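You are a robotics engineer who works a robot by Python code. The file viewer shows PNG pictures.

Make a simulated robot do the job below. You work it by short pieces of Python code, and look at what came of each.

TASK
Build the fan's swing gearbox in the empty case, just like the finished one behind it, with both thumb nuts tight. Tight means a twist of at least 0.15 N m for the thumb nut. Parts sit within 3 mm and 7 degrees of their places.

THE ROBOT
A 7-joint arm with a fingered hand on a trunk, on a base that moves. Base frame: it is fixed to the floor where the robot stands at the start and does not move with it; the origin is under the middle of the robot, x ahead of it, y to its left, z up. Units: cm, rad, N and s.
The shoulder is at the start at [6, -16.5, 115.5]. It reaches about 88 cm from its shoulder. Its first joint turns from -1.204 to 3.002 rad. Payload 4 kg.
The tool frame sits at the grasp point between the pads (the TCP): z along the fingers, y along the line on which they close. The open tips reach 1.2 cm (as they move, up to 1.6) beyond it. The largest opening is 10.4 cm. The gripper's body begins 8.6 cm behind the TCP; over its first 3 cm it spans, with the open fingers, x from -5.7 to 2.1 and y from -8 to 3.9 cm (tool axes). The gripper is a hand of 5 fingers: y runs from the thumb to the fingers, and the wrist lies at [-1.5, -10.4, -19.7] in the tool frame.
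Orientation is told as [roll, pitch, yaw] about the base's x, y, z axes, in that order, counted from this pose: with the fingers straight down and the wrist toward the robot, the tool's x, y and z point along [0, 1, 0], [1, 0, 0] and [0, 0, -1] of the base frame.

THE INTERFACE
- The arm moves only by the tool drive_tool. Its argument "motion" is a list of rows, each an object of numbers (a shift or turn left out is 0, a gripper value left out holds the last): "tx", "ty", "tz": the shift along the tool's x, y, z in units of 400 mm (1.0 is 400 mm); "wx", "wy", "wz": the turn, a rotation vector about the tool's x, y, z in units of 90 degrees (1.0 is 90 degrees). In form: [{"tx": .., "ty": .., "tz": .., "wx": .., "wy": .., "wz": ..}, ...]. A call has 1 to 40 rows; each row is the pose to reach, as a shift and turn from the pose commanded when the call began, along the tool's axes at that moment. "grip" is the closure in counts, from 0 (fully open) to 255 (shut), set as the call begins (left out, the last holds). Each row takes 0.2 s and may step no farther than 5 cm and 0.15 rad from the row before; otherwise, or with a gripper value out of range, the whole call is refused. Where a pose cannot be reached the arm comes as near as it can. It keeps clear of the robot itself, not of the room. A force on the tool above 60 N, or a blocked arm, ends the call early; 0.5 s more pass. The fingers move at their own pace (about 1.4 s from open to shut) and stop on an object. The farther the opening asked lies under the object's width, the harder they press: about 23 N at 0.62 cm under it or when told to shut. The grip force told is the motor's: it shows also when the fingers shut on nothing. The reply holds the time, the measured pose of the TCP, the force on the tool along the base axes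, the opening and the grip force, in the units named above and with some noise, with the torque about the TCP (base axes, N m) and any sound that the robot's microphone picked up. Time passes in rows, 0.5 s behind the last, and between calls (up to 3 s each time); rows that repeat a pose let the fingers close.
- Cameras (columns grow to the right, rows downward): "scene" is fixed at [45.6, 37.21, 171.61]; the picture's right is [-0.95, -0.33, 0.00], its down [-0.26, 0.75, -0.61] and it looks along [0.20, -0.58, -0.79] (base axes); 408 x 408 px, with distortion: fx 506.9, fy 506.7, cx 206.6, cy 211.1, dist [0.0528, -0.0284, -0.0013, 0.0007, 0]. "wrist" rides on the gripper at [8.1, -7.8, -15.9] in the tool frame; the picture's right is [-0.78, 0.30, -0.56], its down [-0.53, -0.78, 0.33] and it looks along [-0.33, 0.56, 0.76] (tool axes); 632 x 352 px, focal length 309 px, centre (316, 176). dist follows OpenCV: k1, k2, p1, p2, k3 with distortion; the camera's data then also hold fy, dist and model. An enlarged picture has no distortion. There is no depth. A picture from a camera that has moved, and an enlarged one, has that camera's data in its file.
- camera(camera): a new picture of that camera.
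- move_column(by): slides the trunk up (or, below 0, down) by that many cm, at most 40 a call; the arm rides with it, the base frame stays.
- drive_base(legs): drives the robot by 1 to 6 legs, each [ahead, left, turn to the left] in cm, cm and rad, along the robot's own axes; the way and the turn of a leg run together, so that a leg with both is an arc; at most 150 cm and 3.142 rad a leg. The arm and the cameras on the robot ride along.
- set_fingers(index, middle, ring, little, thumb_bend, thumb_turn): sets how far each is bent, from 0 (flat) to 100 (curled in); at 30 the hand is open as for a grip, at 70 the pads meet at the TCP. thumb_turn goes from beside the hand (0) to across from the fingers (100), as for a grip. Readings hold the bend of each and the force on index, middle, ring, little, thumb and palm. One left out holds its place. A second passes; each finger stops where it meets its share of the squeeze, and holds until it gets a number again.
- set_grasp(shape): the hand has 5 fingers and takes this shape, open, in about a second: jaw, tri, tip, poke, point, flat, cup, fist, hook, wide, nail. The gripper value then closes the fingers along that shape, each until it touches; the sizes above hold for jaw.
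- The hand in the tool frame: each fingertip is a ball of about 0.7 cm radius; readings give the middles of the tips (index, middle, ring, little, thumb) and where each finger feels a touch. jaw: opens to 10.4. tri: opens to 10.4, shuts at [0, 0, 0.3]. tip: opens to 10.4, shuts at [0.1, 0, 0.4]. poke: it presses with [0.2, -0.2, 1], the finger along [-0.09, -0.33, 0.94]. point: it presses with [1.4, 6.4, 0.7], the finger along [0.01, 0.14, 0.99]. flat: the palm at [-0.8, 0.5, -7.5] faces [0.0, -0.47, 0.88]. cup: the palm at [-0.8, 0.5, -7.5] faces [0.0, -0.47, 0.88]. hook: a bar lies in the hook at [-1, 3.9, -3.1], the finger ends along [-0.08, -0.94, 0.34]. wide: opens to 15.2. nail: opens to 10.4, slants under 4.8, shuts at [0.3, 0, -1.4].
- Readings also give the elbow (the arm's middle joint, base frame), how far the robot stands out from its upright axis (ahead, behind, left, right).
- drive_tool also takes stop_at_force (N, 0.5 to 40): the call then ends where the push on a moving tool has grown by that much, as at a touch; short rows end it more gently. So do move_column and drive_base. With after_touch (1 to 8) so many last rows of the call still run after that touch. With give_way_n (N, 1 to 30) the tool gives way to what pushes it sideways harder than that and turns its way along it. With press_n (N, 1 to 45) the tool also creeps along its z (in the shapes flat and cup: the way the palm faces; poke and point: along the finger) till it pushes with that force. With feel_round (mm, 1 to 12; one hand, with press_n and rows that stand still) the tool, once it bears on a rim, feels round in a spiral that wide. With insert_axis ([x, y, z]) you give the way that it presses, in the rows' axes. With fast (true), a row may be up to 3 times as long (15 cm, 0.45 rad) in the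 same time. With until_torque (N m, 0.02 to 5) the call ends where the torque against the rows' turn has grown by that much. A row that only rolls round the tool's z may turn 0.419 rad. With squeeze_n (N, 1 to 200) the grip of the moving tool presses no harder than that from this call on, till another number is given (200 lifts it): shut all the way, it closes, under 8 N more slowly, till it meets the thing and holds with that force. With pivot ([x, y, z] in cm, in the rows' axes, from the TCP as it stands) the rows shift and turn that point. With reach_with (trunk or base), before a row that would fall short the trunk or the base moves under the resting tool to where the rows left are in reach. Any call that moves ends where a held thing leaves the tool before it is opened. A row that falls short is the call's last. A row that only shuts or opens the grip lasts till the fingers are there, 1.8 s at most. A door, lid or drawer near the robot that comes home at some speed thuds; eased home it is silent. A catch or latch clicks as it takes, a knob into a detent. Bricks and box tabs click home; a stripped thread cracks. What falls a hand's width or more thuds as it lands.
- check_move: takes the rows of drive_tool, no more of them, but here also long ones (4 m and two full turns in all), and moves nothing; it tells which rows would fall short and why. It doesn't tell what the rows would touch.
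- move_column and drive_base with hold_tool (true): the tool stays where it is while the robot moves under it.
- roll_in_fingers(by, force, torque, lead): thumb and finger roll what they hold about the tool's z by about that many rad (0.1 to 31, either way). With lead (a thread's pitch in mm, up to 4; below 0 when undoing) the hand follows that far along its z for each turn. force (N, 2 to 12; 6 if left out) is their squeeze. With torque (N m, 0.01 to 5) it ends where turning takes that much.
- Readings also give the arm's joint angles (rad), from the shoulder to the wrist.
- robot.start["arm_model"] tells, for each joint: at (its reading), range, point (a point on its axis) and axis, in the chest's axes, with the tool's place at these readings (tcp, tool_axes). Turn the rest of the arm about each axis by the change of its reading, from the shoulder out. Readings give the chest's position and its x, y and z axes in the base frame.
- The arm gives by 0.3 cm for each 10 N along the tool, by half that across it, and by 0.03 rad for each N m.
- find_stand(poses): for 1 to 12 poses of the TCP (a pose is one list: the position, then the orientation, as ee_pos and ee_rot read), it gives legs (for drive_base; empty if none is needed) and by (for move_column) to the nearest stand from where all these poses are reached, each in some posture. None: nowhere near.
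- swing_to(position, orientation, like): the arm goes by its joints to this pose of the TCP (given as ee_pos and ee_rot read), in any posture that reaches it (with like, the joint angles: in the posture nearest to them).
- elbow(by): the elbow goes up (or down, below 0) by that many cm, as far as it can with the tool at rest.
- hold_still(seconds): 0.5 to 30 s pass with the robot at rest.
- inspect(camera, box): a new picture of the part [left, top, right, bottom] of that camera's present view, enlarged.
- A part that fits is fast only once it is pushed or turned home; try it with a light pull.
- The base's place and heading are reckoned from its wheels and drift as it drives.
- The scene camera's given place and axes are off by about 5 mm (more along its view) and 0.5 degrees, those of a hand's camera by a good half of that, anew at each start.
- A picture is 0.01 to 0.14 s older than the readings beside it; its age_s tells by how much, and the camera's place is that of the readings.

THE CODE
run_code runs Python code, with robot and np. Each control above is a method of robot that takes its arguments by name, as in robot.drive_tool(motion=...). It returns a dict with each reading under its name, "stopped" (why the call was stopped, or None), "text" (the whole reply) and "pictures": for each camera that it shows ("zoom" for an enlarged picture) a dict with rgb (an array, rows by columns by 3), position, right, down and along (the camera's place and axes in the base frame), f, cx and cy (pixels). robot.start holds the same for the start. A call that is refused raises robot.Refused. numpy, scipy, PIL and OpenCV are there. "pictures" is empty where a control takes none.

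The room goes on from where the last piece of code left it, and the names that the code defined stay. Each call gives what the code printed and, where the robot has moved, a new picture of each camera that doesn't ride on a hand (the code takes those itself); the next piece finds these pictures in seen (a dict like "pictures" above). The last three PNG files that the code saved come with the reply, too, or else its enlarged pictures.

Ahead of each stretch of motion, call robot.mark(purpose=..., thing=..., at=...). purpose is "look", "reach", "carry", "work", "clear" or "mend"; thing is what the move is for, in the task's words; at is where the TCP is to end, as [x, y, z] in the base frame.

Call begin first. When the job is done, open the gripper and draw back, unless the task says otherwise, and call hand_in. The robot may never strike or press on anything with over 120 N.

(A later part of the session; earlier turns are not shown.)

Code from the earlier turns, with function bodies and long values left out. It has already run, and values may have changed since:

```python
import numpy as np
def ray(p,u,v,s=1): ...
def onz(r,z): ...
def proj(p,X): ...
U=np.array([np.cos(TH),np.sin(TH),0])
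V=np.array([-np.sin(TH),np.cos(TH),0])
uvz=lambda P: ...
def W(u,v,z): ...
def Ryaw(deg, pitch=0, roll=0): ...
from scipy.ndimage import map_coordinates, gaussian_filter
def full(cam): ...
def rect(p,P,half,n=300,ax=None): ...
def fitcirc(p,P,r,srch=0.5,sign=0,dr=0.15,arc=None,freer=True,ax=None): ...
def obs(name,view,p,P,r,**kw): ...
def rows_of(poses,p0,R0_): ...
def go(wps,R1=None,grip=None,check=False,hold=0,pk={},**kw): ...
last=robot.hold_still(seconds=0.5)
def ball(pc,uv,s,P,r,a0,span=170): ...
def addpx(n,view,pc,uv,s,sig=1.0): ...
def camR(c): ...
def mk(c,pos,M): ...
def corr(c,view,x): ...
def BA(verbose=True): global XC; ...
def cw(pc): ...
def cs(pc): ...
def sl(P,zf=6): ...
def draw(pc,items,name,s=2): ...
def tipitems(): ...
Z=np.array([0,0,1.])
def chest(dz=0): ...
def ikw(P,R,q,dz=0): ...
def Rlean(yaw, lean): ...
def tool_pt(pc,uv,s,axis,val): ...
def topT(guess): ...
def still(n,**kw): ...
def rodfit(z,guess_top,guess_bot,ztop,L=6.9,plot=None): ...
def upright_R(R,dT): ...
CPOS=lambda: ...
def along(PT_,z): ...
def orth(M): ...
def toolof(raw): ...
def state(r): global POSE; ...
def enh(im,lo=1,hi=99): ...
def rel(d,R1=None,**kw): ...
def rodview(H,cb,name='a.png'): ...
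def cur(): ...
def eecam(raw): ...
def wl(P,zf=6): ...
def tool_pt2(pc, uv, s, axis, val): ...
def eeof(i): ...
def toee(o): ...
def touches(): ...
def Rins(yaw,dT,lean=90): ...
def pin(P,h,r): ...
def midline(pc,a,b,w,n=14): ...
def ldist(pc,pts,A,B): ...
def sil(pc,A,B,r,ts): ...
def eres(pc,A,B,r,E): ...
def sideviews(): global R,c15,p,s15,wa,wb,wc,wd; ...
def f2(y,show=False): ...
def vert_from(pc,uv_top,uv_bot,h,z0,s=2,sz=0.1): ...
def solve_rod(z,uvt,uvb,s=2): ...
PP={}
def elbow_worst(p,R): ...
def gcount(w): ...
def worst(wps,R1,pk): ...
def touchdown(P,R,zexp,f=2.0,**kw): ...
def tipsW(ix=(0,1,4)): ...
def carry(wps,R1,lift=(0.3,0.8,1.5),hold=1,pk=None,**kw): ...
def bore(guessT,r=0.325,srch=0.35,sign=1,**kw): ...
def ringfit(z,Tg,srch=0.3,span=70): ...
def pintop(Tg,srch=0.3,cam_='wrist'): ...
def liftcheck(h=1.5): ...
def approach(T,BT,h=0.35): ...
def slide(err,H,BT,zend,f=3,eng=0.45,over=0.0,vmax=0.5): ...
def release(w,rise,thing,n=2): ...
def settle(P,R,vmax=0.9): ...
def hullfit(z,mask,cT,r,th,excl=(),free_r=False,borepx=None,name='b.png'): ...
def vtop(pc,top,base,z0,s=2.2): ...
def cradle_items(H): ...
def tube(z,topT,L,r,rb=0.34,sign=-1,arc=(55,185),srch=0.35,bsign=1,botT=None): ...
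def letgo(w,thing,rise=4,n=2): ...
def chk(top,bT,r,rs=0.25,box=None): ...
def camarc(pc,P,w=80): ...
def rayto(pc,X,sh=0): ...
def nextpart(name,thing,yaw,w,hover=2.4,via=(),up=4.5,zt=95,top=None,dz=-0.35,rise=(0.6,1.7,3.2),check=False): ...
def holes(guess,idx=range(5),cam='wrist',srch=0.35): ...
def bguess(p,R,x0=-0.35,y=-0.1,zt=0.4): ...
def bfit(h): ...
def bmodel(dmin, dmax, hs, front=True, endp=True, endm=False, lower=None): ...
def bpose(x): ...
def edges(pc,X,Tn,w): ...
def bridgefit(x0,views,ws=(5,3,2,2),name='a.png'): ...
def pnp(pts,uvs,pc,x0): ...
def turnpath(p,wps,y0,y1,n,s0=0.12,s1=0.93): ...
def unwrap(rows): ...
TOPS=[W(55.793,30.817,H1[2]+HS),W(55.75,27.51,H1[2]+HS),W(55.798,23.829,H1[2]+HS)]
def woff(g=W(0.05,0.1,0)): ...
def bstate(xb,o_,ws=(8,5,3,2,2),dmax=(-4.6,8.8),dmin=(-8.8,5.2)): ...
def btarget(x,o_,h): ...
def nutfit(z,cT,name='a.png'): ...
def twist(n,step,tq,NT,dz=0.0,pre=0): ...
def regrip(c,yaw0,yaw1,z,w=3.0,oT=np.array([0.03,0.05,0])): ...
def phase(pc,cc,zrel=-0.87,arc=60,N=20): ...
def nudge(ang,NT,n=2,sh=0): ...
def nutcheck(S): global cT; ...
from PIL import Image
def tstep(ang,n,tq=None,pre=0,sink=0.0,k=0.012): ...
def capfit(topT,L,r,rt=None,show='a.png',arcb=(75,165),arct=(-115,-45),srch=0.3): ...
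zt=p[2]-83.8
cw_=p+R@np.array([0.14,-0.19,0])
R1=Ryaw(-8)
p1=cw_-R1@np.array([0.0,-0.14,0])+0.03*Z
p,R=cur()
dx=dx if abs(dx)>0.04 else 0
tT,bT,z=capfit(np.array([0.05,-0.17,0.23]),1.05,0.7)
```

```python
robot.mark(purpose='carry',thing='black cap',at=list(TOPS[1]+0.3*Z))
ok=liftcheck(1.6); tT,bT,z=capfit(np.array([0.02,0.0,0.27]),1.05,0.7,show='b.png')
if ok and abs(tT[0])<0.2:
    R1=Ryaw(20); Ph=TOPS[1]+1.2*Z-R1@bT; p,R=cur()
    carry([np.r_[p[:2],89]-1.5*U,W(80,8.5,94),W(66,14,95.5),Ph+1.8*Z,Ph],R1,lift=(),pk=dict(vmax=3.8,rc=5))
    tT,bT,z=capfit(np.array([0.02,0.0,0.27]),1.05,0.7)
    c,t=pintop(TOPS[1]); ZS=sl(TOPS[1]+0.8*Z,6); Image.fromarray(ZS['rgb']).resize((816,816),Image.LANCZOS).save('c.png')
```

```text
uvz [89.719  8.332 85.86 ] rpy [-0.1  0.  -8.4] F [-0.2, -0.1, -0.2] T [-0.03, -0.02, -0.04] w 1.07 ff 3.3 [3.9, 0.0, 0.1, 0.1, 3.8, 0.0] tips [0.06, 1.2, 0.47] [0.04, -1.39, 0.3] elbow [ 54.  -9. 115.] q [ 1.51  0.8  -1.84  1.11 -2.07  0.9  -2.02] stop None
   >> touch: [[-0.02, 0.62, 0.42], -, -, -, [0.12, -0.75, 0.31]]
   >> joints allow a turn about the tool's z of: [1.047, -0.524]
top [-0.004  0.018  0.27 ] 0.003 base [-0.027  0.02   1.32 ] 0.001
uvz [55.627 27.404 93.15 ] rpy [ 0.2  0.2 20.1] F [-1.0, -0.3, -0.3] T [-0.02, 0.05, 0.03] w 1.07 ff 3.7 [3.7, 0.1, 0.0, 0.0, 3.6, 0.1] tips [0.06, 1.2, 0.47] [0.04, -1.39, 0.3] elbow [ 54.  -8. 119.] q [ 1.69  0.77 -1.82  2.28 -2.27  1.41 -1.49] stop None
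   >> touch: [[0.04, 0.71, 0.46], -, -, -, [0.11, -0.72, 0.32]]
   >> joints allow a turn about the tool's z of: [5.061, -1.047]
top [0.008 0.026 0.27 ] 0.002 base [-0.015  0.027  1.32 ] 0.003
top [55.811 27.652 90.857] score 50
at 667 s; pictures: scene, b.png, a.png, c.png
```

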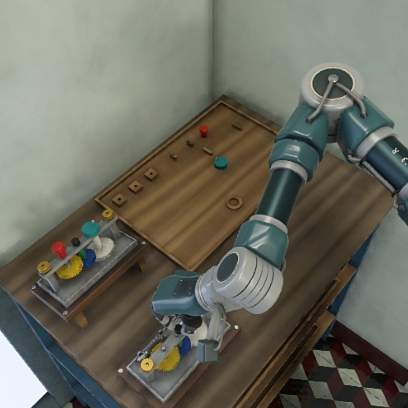

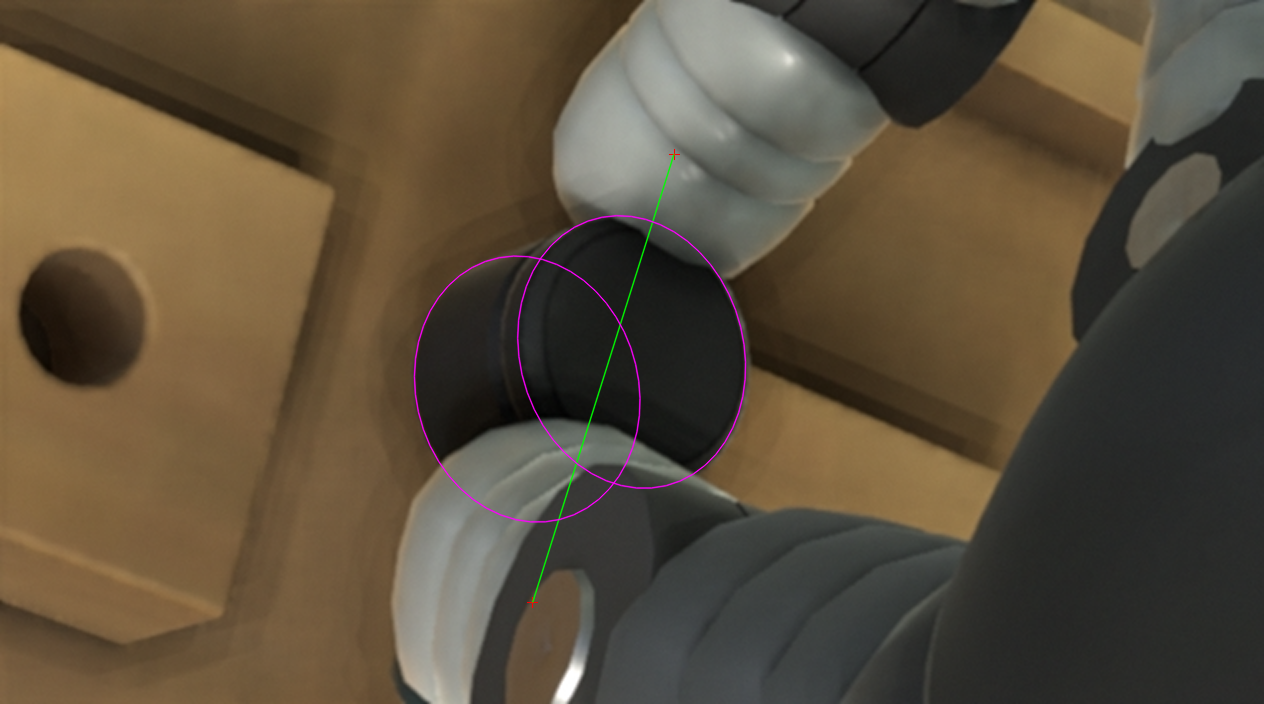

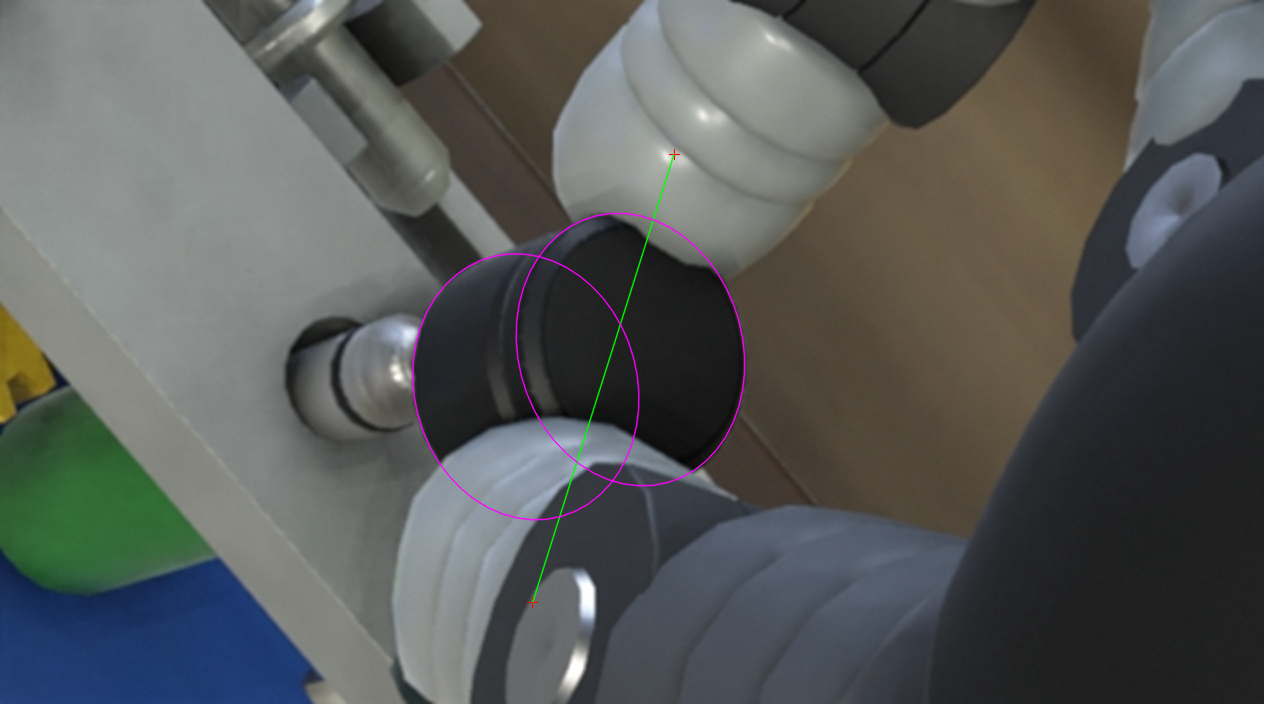

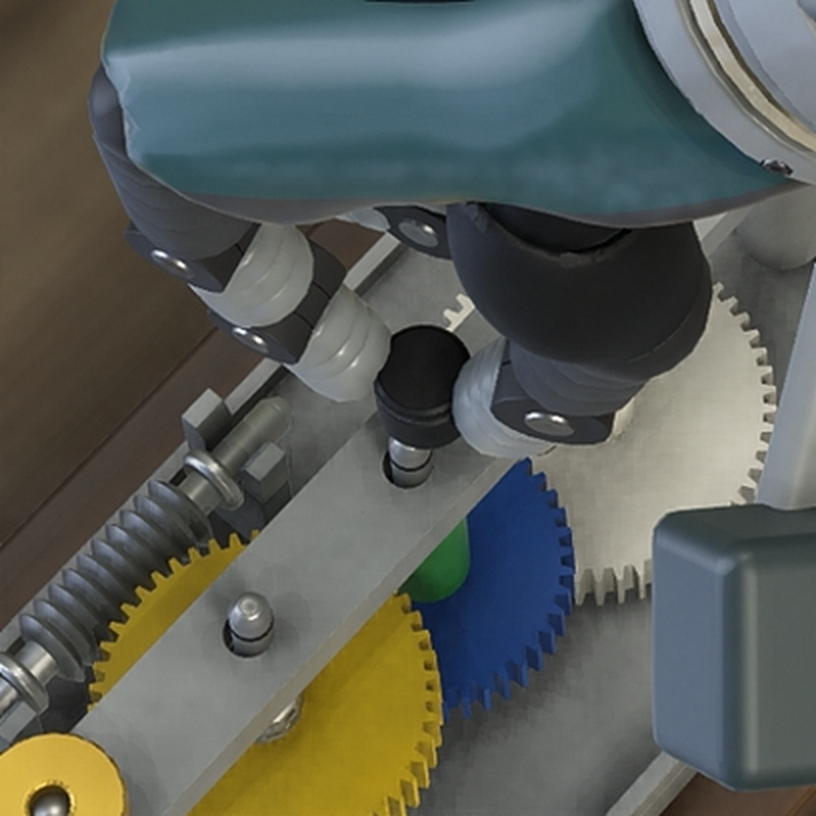

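```python
def groove(pc,T,srch=0.3,w=75):
    """dark groove ring 0.47 under the shaft's top: best centre on a grid"""
    g=gaussian_filter(pc['rgb'].astype(float).mean(-1),0.7); G=T-0.47*Z; a0,a1=camarc(pc,G,w); th=np.radians(np.linspace(a0,a1,31))
    E=np.cos(th)[:,None]*U+np.sin(th)[:,None]*V; d=np.arange(-srch,srch+1e-6,0.01); A_,B_=np.meshgrid(d,d); O=A_.ravel()[:,None]*U+B_.ravel()[:,None]*V
    def s(dz):
        uv=proj(pc,G+O[:,None,:]+0.3*E[None]+dz*Z); return map_coordinates(g,[uv[...,1],uv[...,0]],order=1,mode='nearest')
    m=s(0); sc=np.clip(np.minimum(s(0.12),s(-0.12))-m,-10,40).mean(1); i=sc.argmax(); return T+O[i],sc[i]
p,R=cur(); gw,s1=groove(z,c); print('wrist shaft',uvz(gw),s1,'cap base',uvz(p+R@bT)); print('to go',uvz(gw-(p+R@bT)))
gs,s2=groove(ZS,TOPS[1]); print('scene shaft',uvz(gs),s2)
B0=p+R@bT; bs,_,e,_=fitcirc(ZS,B0,0.7,srch=0.3,arc=(75,150),freer=False,sign=1); ts_,_,e2,_=fitcirc(ZS,B0+1.05*Z,0.69,srch=0.3,arc=(-90,-20),freer=False,sign=1)
print('scene cap base',uvz(bs),e,'top',uvz(ts_),e2,'to go',uvz(gs-bs))
draw(z,[('c',gw-0.47*Z,0.3),('p',gw),('c',B0,0.7)],'a.png'); draw(ZS,[('c',gs-0.47*Z,0.3),('c',bs,0.7),('c',ts_,0.69)],'b.png',s=3);
```

```text
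wrist shaft [55.801 27.662 90.857] 37.44212135059404 cap base [55.652 27.402 91.83 ]
to go [ 0.149  0.26  -0.973]
scene shaft [55.77  27.55  90.857] 19.45063384517817
scene cap base [55.596 27.277 91.83 ] 0.00243514781746057 top [55.615 27.297 92.88 ] 0.0010880330014786388 to go [ 0.174  0.273 -0.973]
at 667 s; pictures: a.png, b.png
```

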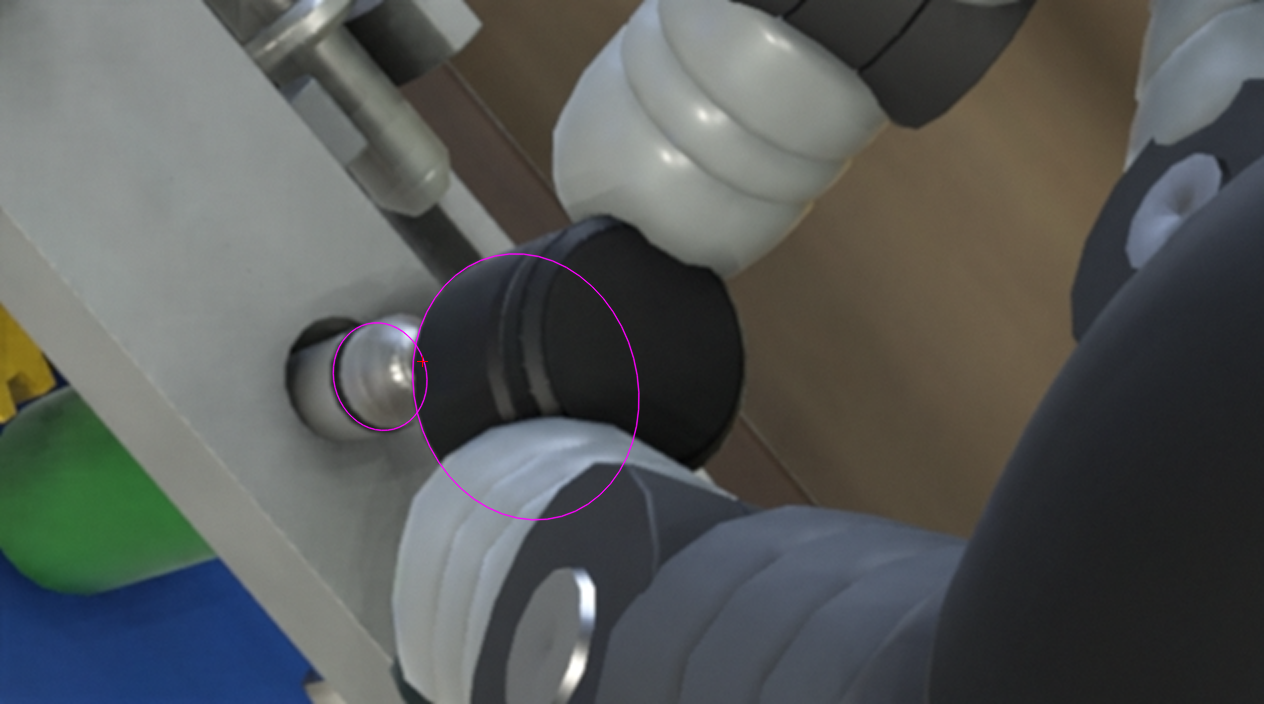

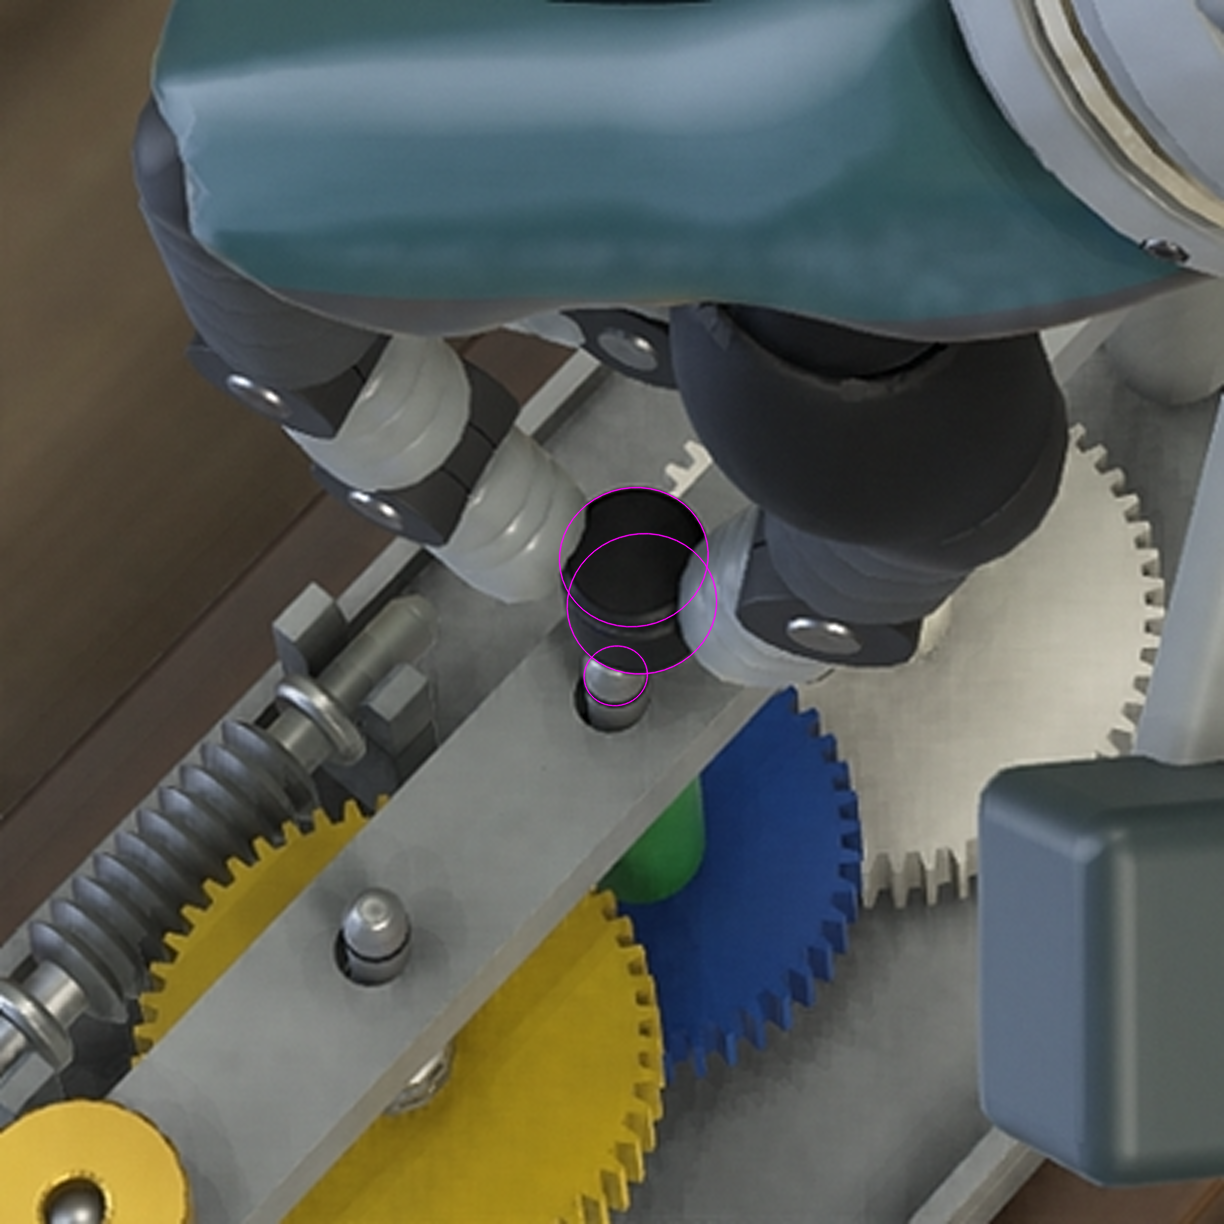

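```python
p,R=cur(); d=0.16*U+0.265*V
ps=[(p+0.7*d-0.25*Z,R),(p+d-0.55*Z,R),(p+d-0.75*Z,R),(p+d-0.75*Z,R)]
state(robot.drive_tool(motion=rows_of(ps,p,R)))
def lineup(i,topT,L,r,arcS=(75,150),rt=None,wrist=True):
    p,R=cur(); tT,bT,z=capfit(topT,L,r,rt=rt); B0=p+R@bT; out={}
    gw,s1=groove(z,TOPS[i]+0.03*U+0.11*V,0.25,w=60); ew=gw-B0; print('wrist to go',uvz(ew),'score %.0f'%s1)
    ZS=sl(TOPS[i]+0.5*Z,6); bs,_,e,_=fitcirc(ZS,B0-0.04*U-0.11*V,r,srch=0.3,arc=arcS,freer=False,sign=0)
    es=SHAFT[i]-bs; print('scene to go',uvz(es),'%.3f'%e)
    draw(z,[('c',gw-0.47*Z,0.3),('c',B0,r)],'a.png'); draw(ZS,[('c',SHAFT[i]-0.47*Z,0.3),('c',bs,r)],'b.png',s=2.5)
    return ew,es,bT
SHAFT=[None,gs,None]
ew,es,bT=lineup(1,np.array([0.01,0.025,0.27]),1.05,0.7)
```

```text
uvz [55.777 27.678 92.57 ] rpy [ 0.2  0.1 20.1] F [1.5, -0.1, 0.0] T [-0.02, -0.01, 0.02] w 1.01 ff 4.1 [3.6, 0.0, 0.0, 0.0, 3.6, 0.1] tips [0.06, 1.2, 0.47] [0.04, -1.24, 0.19] elbow [ 54.  -8. 118.] q [ 1.67  0.76 -1.82  2.27 -2.29  1.4  -1.48] stop None
   >> touch: [[-0.03, 0.79, 0.4], -, -, -, [0.12, -0.57, 0.32]]
   >> joints allow a turn about the tool's z of: [5.061, -1.047]
top [0.019 0.068 0.27 ] 0.003 base [-0.009 -0.007  1.32 ] 0.010
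wrist to go [-0.191  0.089 -0.393] score 24
scene to go [ 0.271 -0.087 -0.393] 0.018
at 668 s; pictures: scene, a.png, b.png
```

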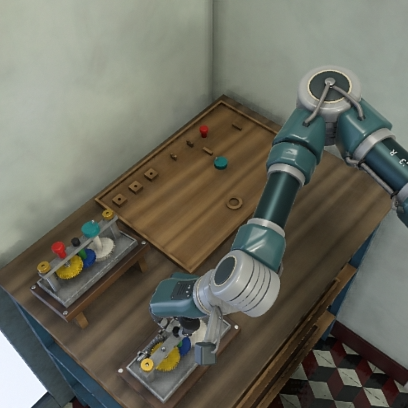

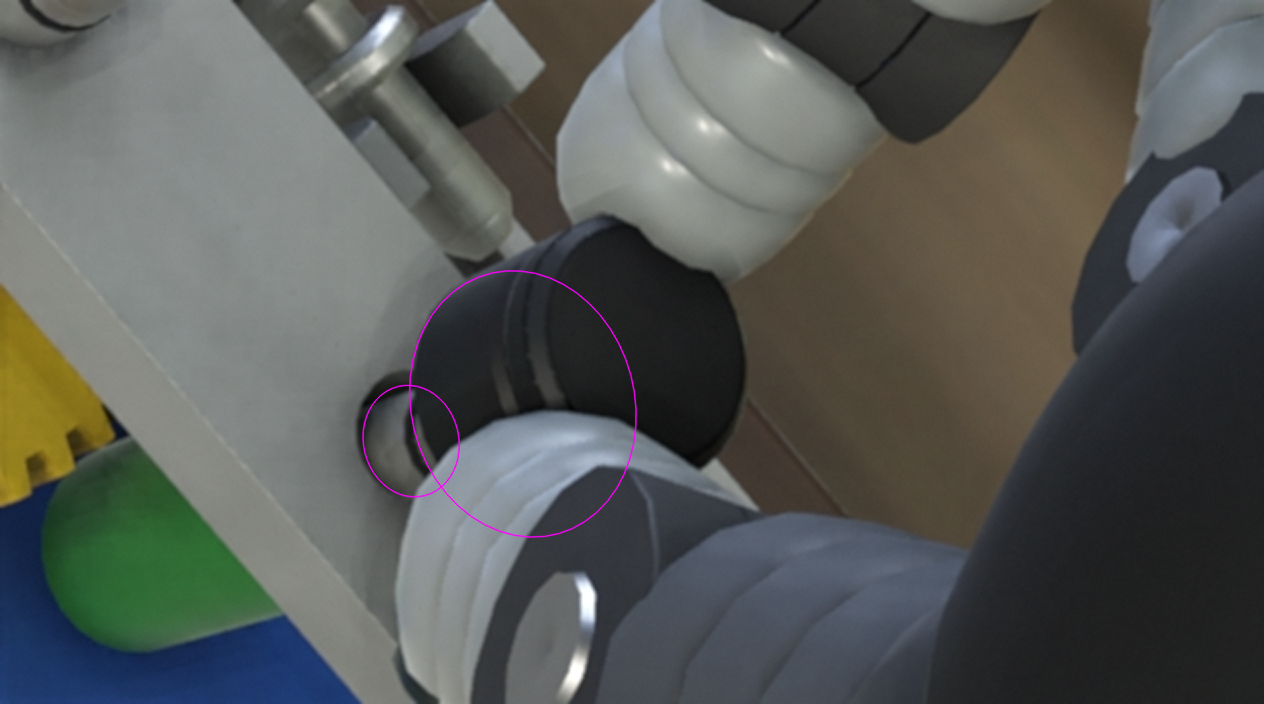

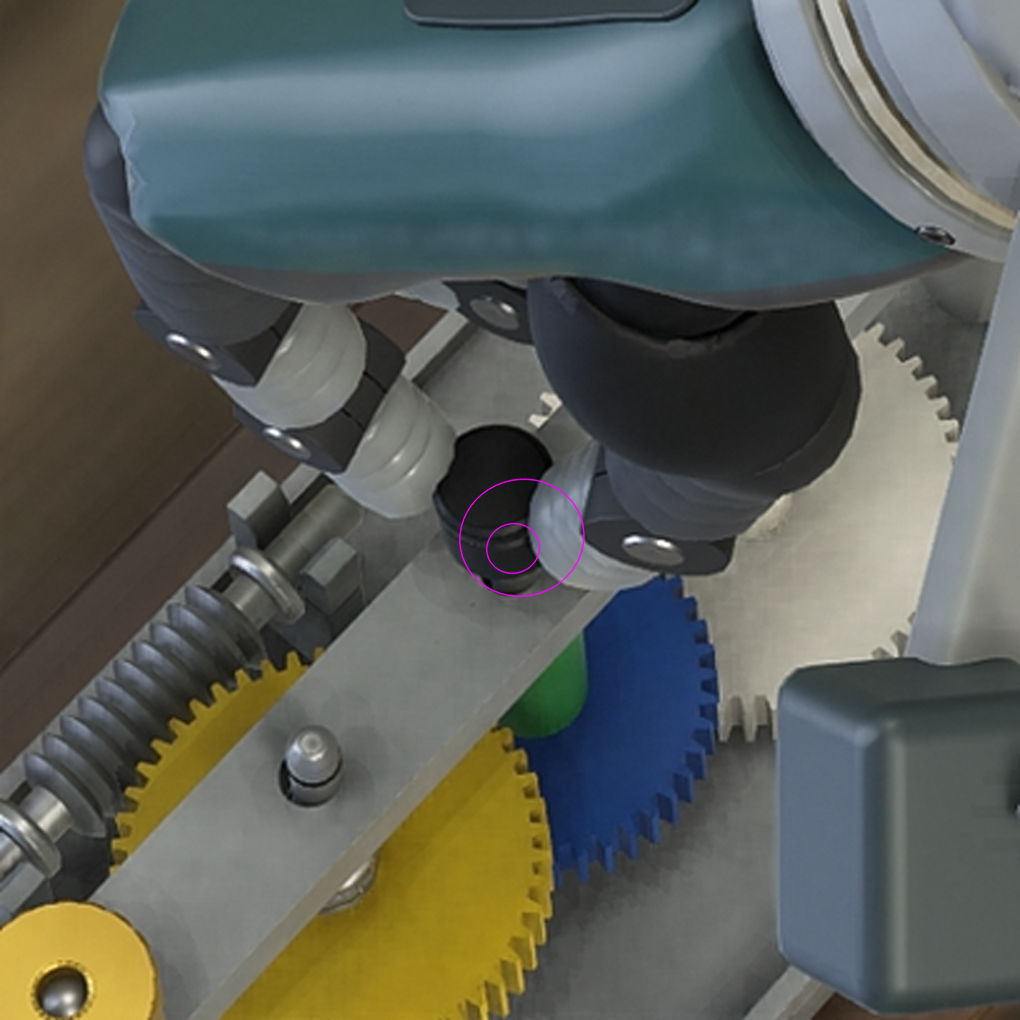

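```python
p,R=cur(); z1=wl(p+R@np.array([0.01,0.025,0.27]),6); ZS1=sl(TOPS[1]+0.5*Z,6)
h0,rh,e,_=fitcirc(z,np.r_[gw[:2],89.9],0.37,srch=0.12,arc=(70,200),sign=1); print('hole before',uvz(h0),rh,e,'shaft-hole',uvz(gw-h0))
h1_,_,e,_=fitcirc(z1,h0,rh,srch=0.2,arc=(80,190),sign=1,freer=False); print('hole now',uvz(h1_),e)
g1=gw+(h1_-h0); B1=p+R@np.array([0.0,0.04,1.32]); print('wrist to go',uvz(g1-B1))
g2,s=groove(z1,g1,0.08,w=30); print('groove',uvz(g2-B1),s)
T1_=p+R@np.array([0.01,0.05,0.27])-0.04*U-0.11*V
t1,_,e2,_=fitcirc(ZS1,T1_,0.69,srch=0.25,arc=(-85,-25),freer=False,sign=1); b1,_,e,_=fitcirc(ZS1,t1-1.05*Z,0.7,srch=0.06,arc=(55,105),freer=False,sign=1)
print('scene to go by top',uvz(gs-t1),e2,'by base',uvz(gs-b1),e)
draw(z1,[('c',g1-0.47*Z,0.3),('c',h1_,rh),('c',B1,0.7)],'a.png'); draw(ZS1,[('c',t1,0.69),('c',b1,0.7)],'b.png',s=2.5);
```

```text
hole before [55.86  27.686 89.9  ] 0.36888287294098926 0.0017712871105680927 shaft-hole [-0.059 -0.024  0.957]
hole now [55.875 27.631 89.9  ] 0.0010419390620083901
wrist to go [ 0.004 -0.088 -0.393]
groove [ 0.004 -0.098 -0.393] 36.77845767061686
scene to go by top [-0.051 -0.103 -1.443] 0.0011321173558895836 by base [ 0.037 -0.077 -0.393] 0.006056805216060335
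at 668 s; pictures: a.png, b.png
```

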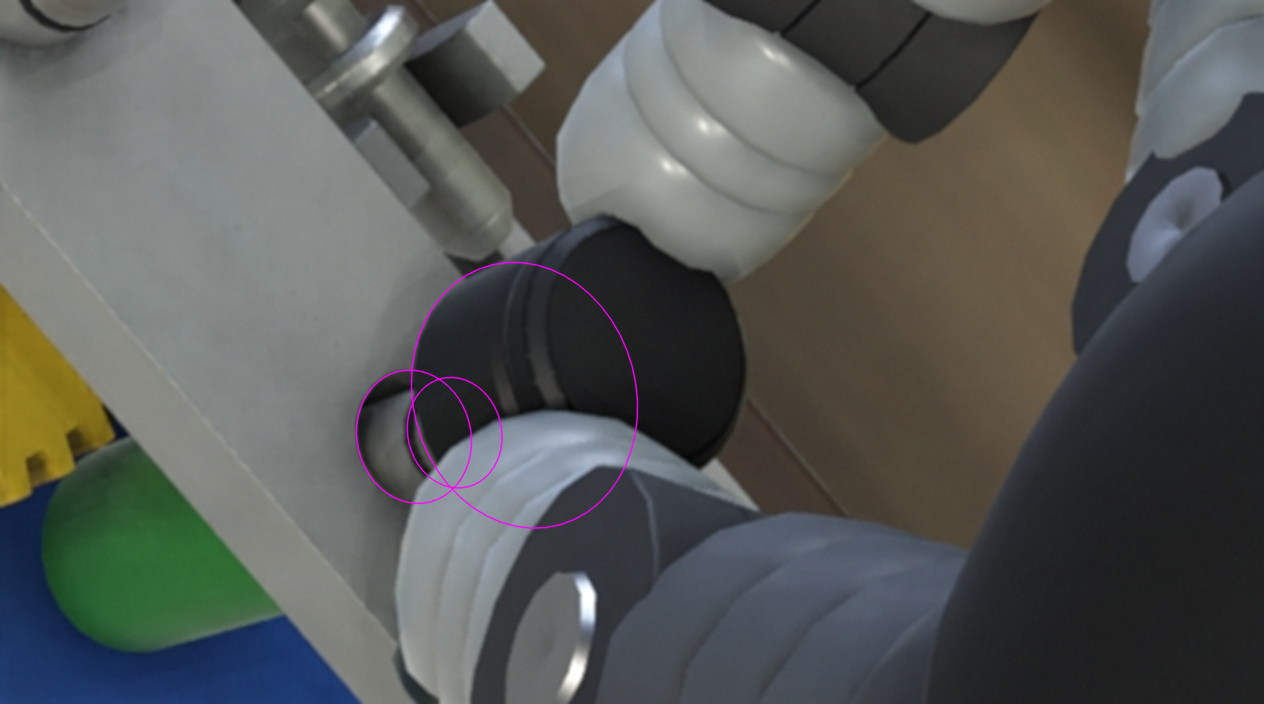

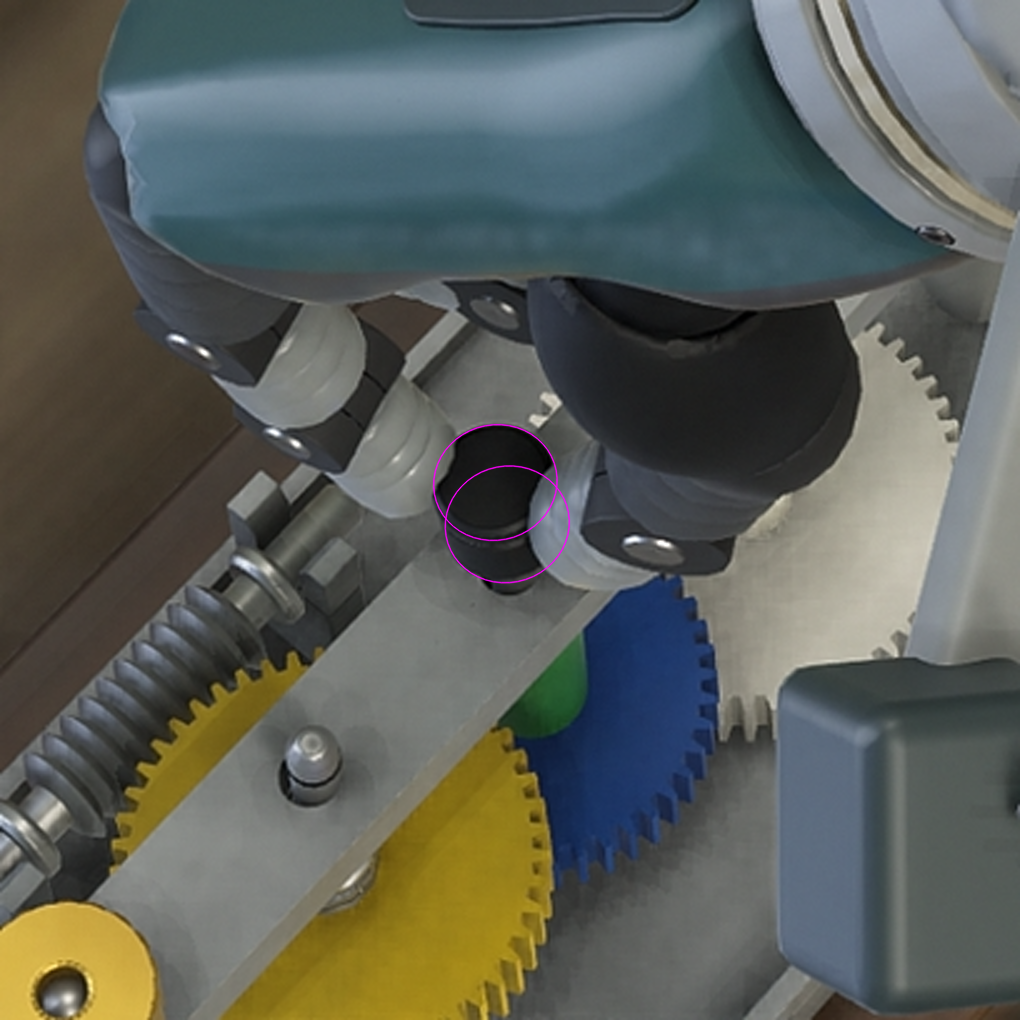

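```python
p,R=cur(); d=-0.02*U-0.06*V
ps=[(p+d-0.1*Z,R)]+[(p+d-h*Z,R) for h in (0.25,0.4,0.55,0.7,0.85,1.0,1.12,1.24)]
r=state(robot.drive_tool(motion=rows_of(ps,p,R),stop_at_force=2.5)); print(r['text'])
tT,bT,z2=capfit(np.array([0.01,0.025,0.25]),1.05,0.7); p,R=cur(); print('base z',uvz(p+R@bT))
ZS2=sl(TOPS[1]+0.5*Z,6); draw(ZS2,[('c',np.r_[gs[:2],90.1],0.7),('c',np.r_[gs[:2],91.15],0.69)],'b.png',s=2.5);
```

```text
uvz [55.775 27.71  91.39 ] rpy [ 0.2  0.1 20.1] F [-0.3, 0.0, 1.8] T [-0.01, 0.0, 0.03] w 0.93 ff 3.9 [4.0, 0.1, 0.0, 0.0, 3.9, 0.1] tips [0.06, 1.2, 0.47] [-0.06, -1.34, 0.37] elbow [ 55.  -7. 118.] q [ 1.65  0.75 -1.84  2.26 -2.32  1.4  -1.47] stop stopped in row 9: the force on the tool changed by as much as was asked; the commanded pose now lies on the row's line, as far along as the tool got
   >> touch: [[0.02, 0.73, 0.35], -, -, -, [0.1, -0.74, 0.38]]
   >> joints allow a turn about the tool's z of: [5.061, -1.047]
   >> heard: snap
   >> stopped in row 9: the force on the tool changed by as much as was asked; the commanded pose now lies on the row's line, as far along as the tool got
t: 670.9
ee_pos: [62.05, 5.34, 91.39]
ee_rot: [0.003, 0.001, -0.025]
force: [-0.3, 0.0, 1.8]
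torque: [-0.01, 0.0, 0.03]
gripper_width: 0.93
finger_force: 3.9
shape: tip
bend: [65.0, 98.0, 100.0, 100.0, 66.0, 100.0]
finger forces: [4.0, 0.1, 0.0, 0.0, 3.9, 0.1]
fingertips: [[0.06, 1.2, 0.47], [-0.92, -0.31, -5.54], [-2.5, -0.5, -6.13], [-3.74, -0.67, -6.69], [-0.06, -1.34, 0.37]]
touch: [[0.02, 0.73, 0.35], -, -, -, [0.1, -0.74, 0.38]]
joint angles: [1.648, 0.754, -1.838, 2.265, -2.323, 1.395, -1.471]
elbow: [48.22, -26.99, 117.79]
joints allow a turn about the tool's z of: [5.061, -1.047]
trunk travel left (down, up): [-65.8, 25.2]
robot x, y, heading: [15.39, 11.59, 0.006]
stands out: [50.8, 24.0, 24.0, 45.7]
chest position: [15.66, 10.98, 116.34]
chest axes: [[1.0, 0.006, -0.0022], [-0.006, 1.0, 0.0023], [0.0022, -0.0023, 1.0]]
heard: snap
stopped in row 9: the force on the tool changed by as much as was asked; the commanded pose now lies on the row's line, as far along as the tool got
top [-0.016  0.041  0.25 ] 0.003 base [-0.034  0.035  1.3  ] 0.001
base z [55.818 27.693 90.09 ]
at 671 s; pictures: scene, a.png, b.png
```

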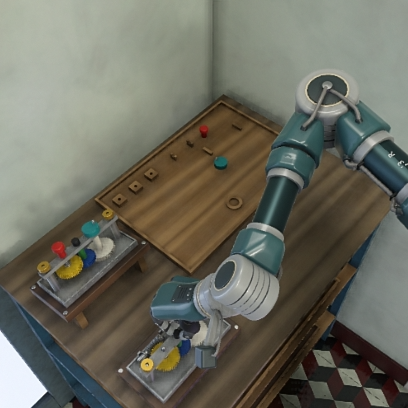

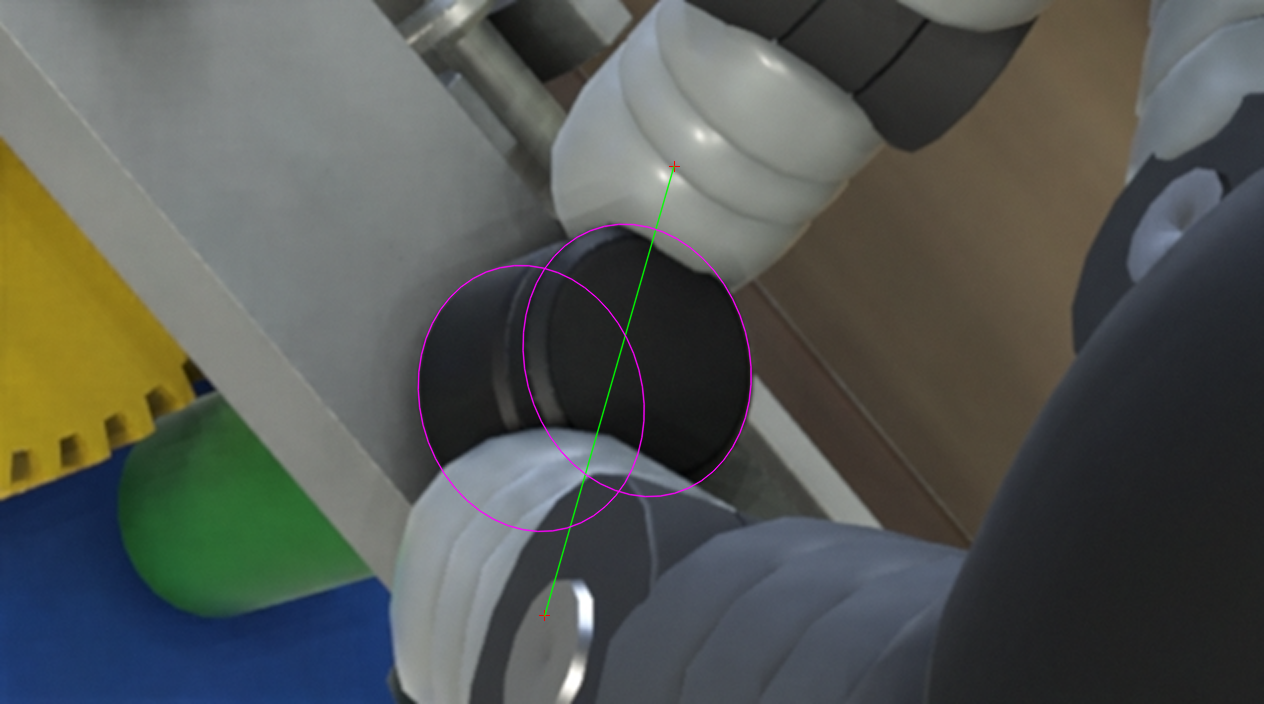

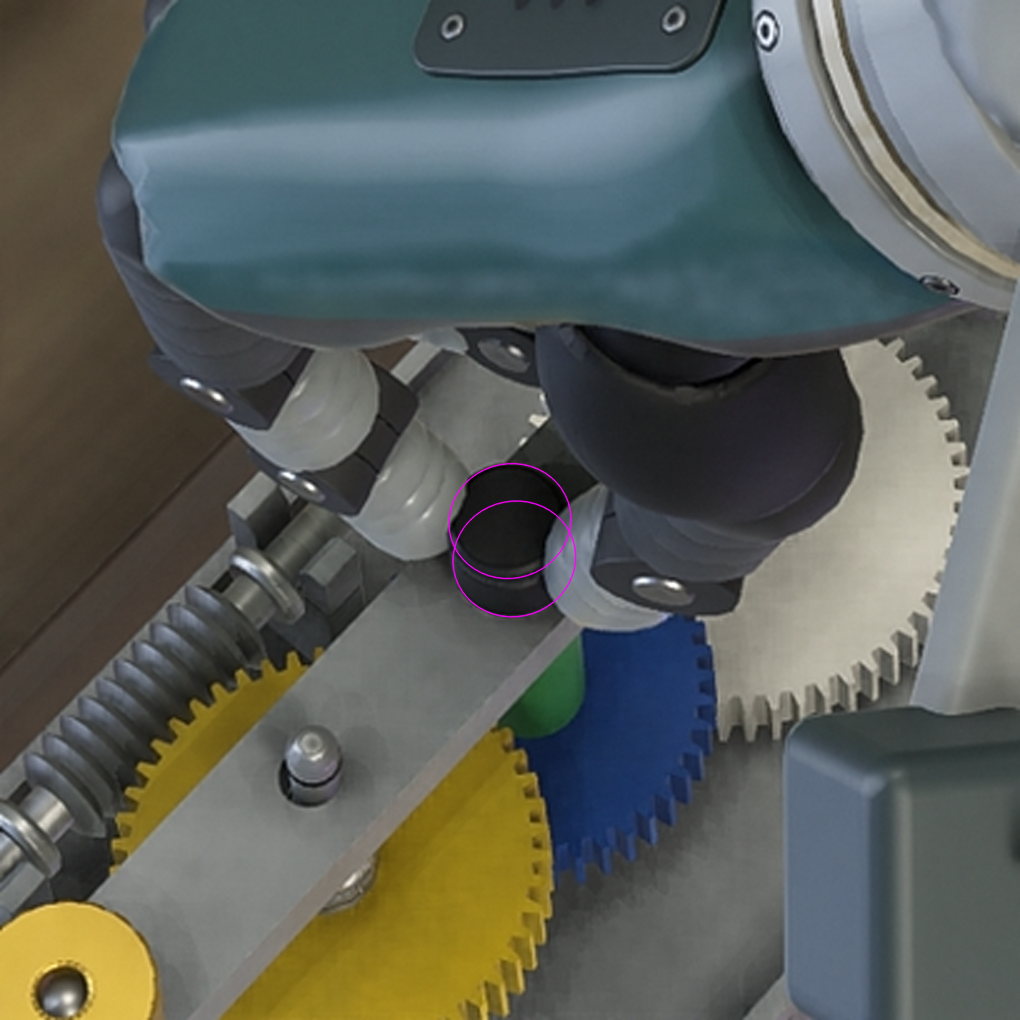

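```python
Sz=cs(robot.inspect(camera='scene',box=[25,200,125,300])['pictures']['zoom'])
sc=1000/Sz['rgb'].shape[1]
def P_at(px,z): return onz(ray(Sz,*px,s=sc),z)
for zz_ in (94,95,96):
    a,b=P_at((180,655),zz_),P_at((819,129),zz_); print(zz_,uvz(a),uvz(b),np.linalg.norm(a-b))
from scipy.optimize import brentq
zm=brentq(lambda z:np.linalg.norm(P_at((180,655),z)-P_at((819,129),z))-15.31,85,105); print('nut top z',zm)
a,b=P_at((180,655),zm),P_at((819,129),zm); d=uvz(b-a); print('line dir',np.degrees(np.arctan2(d[1],d[0])))
Tm=P_at((648,273),zm+0.07); zmz=sl(Tm,6); cm,rm,e,t=fitcirc(zmz,Tm,1.55,srch=0.3); print(uvz(cm),rm,e,'from right nut',np.linalg.norm((cm-b)[:2]))
t=rect(zmz,cm,2.0,800); Image.fromarray(t).save('a.png')
for y in (-40,-30,-20,-10,0,10,20): print(y,round(elbow_worst(PP['teal']+0.1*Z,Ryaw(y)),1),round(elbow_worst(PP['red'],Ryaw(y)),1))
```

```text
94 [81.592 34.644 94.   ] [81.665 19.165 94.   ] 15.479772891003472
95 [80.917 34.853 95.   ] [80.989 19.571 95.   ] 15.28221172876074
96 [80.242 35.063 96.   ] [80.313 19.978 96.   ] 15.08465056651801
nut top z 94.85934345129479
line dir -89.73032643624204
[80.785 24.044 94.929] 1.5960279995292543 0.015526534829404914 from right nut 4.53961408391429
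-40 -22.8 -17.3
-30 -23.8 -18.4
-20 -24.6 -19.2
-10 -25.1 -19.7
0 -25.5 -19.7
10 -25.6 -19.1
20 -25.5 -17.9
at 671 s; pictures: a.png
```

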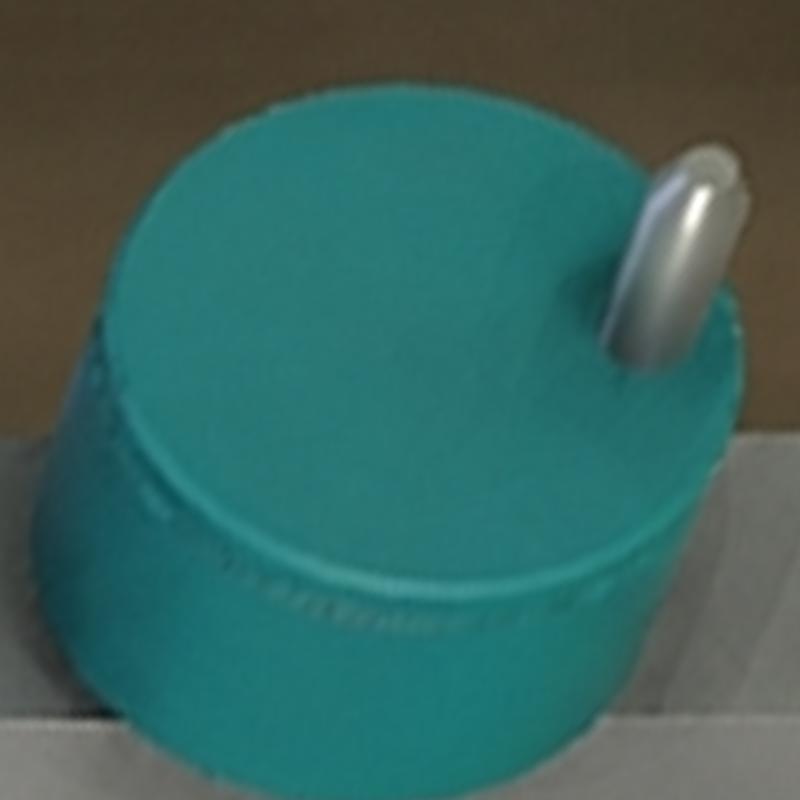

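```python
nextpart('teal','crank',-20,4.3,hover=3.0,check=True)
letgo(2.4,'black cap',n=1)
r=nextpart('teal','crank',-20,4.3,hover=3.0)
T=PP['teal']; pw=wl(T,5); c,r_,e_,t_=fitcirc(pw,T,1.58,sign=0,srch=0.6); print(uvz(c),r_,e_)
p,R=cur(); print('tool',R.T@(c-p))
draw(pw,[('c',c,r_),('c',c-1.17*Z,1.6)],'a.png'); Image.fromarray(rect(pw,c,2.0,800)).save('b.png')
a=sl(W(55.8,27,89.5),4); Image.fromarray(a['rgb']).resize((1000,1000),Image.LANCZOS).save('c.png'); ZC1=a
```

```text
20 -25.5287618250716 every row is in reach
fingertips at the last pose, as now bent (base frame): [[70.4, -41.8, 86.7], [68.6, -41.5, 92.6], [67.3, -42.5, 93.3], [66.5, -43.3, 93.9], [68.4, -40.2, 86.8]]
uvz [55.886 27.646 91.36 ] rpy [ 0.2  0.2 20.1] F [-1.0, -0.2, 0.6] T [-0.02, 0.0, -0.03] w 2.19 ff 0.0 [0.0, 0.0, 0.0, 0.1, 0.1, 0.0] tips [-0.02, 1.9, 0.43] [-0.01, -2.03, 0.25] elbow [ 55.  -7. 118.] q [ 1.65  0.75 -1.84  2.26 -2.33  1.4  -1.47] stop None
   >> mean force: [0.04, 0.19, 0.55]
   >> joints allow a turn about the tool's z of: [5.061, -1.047]
uvz [ 79.551 -12.784  87.15 ] rpy [ -0.1  -0.3 -20. ] F [0.6, 0.1, 0.7] T [-0.01, 0.0, 0.01] w 3.91 ff 0.2 [0.1, 0.0, 0.0, 0.0, 0.1, 0.1] tips [0.07, 2.85, 0.41] [-0.03, -2.93, 0.3] elbow [ 42. -25. 116.] q [ 1.52  1.39 -1.8   1.57 -2.21  0.96 -1.95] stop None
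   >> joints allow a turn about the tool's z of: [2.094, -0.524]
[ 79.563 -12.7    83.919] 1.593718517178963 0.004799218445726616
tool [ 0.086 -0.037  3.23 ]
at 677 s; pictures: scene, a.png, b.png, c.png
```

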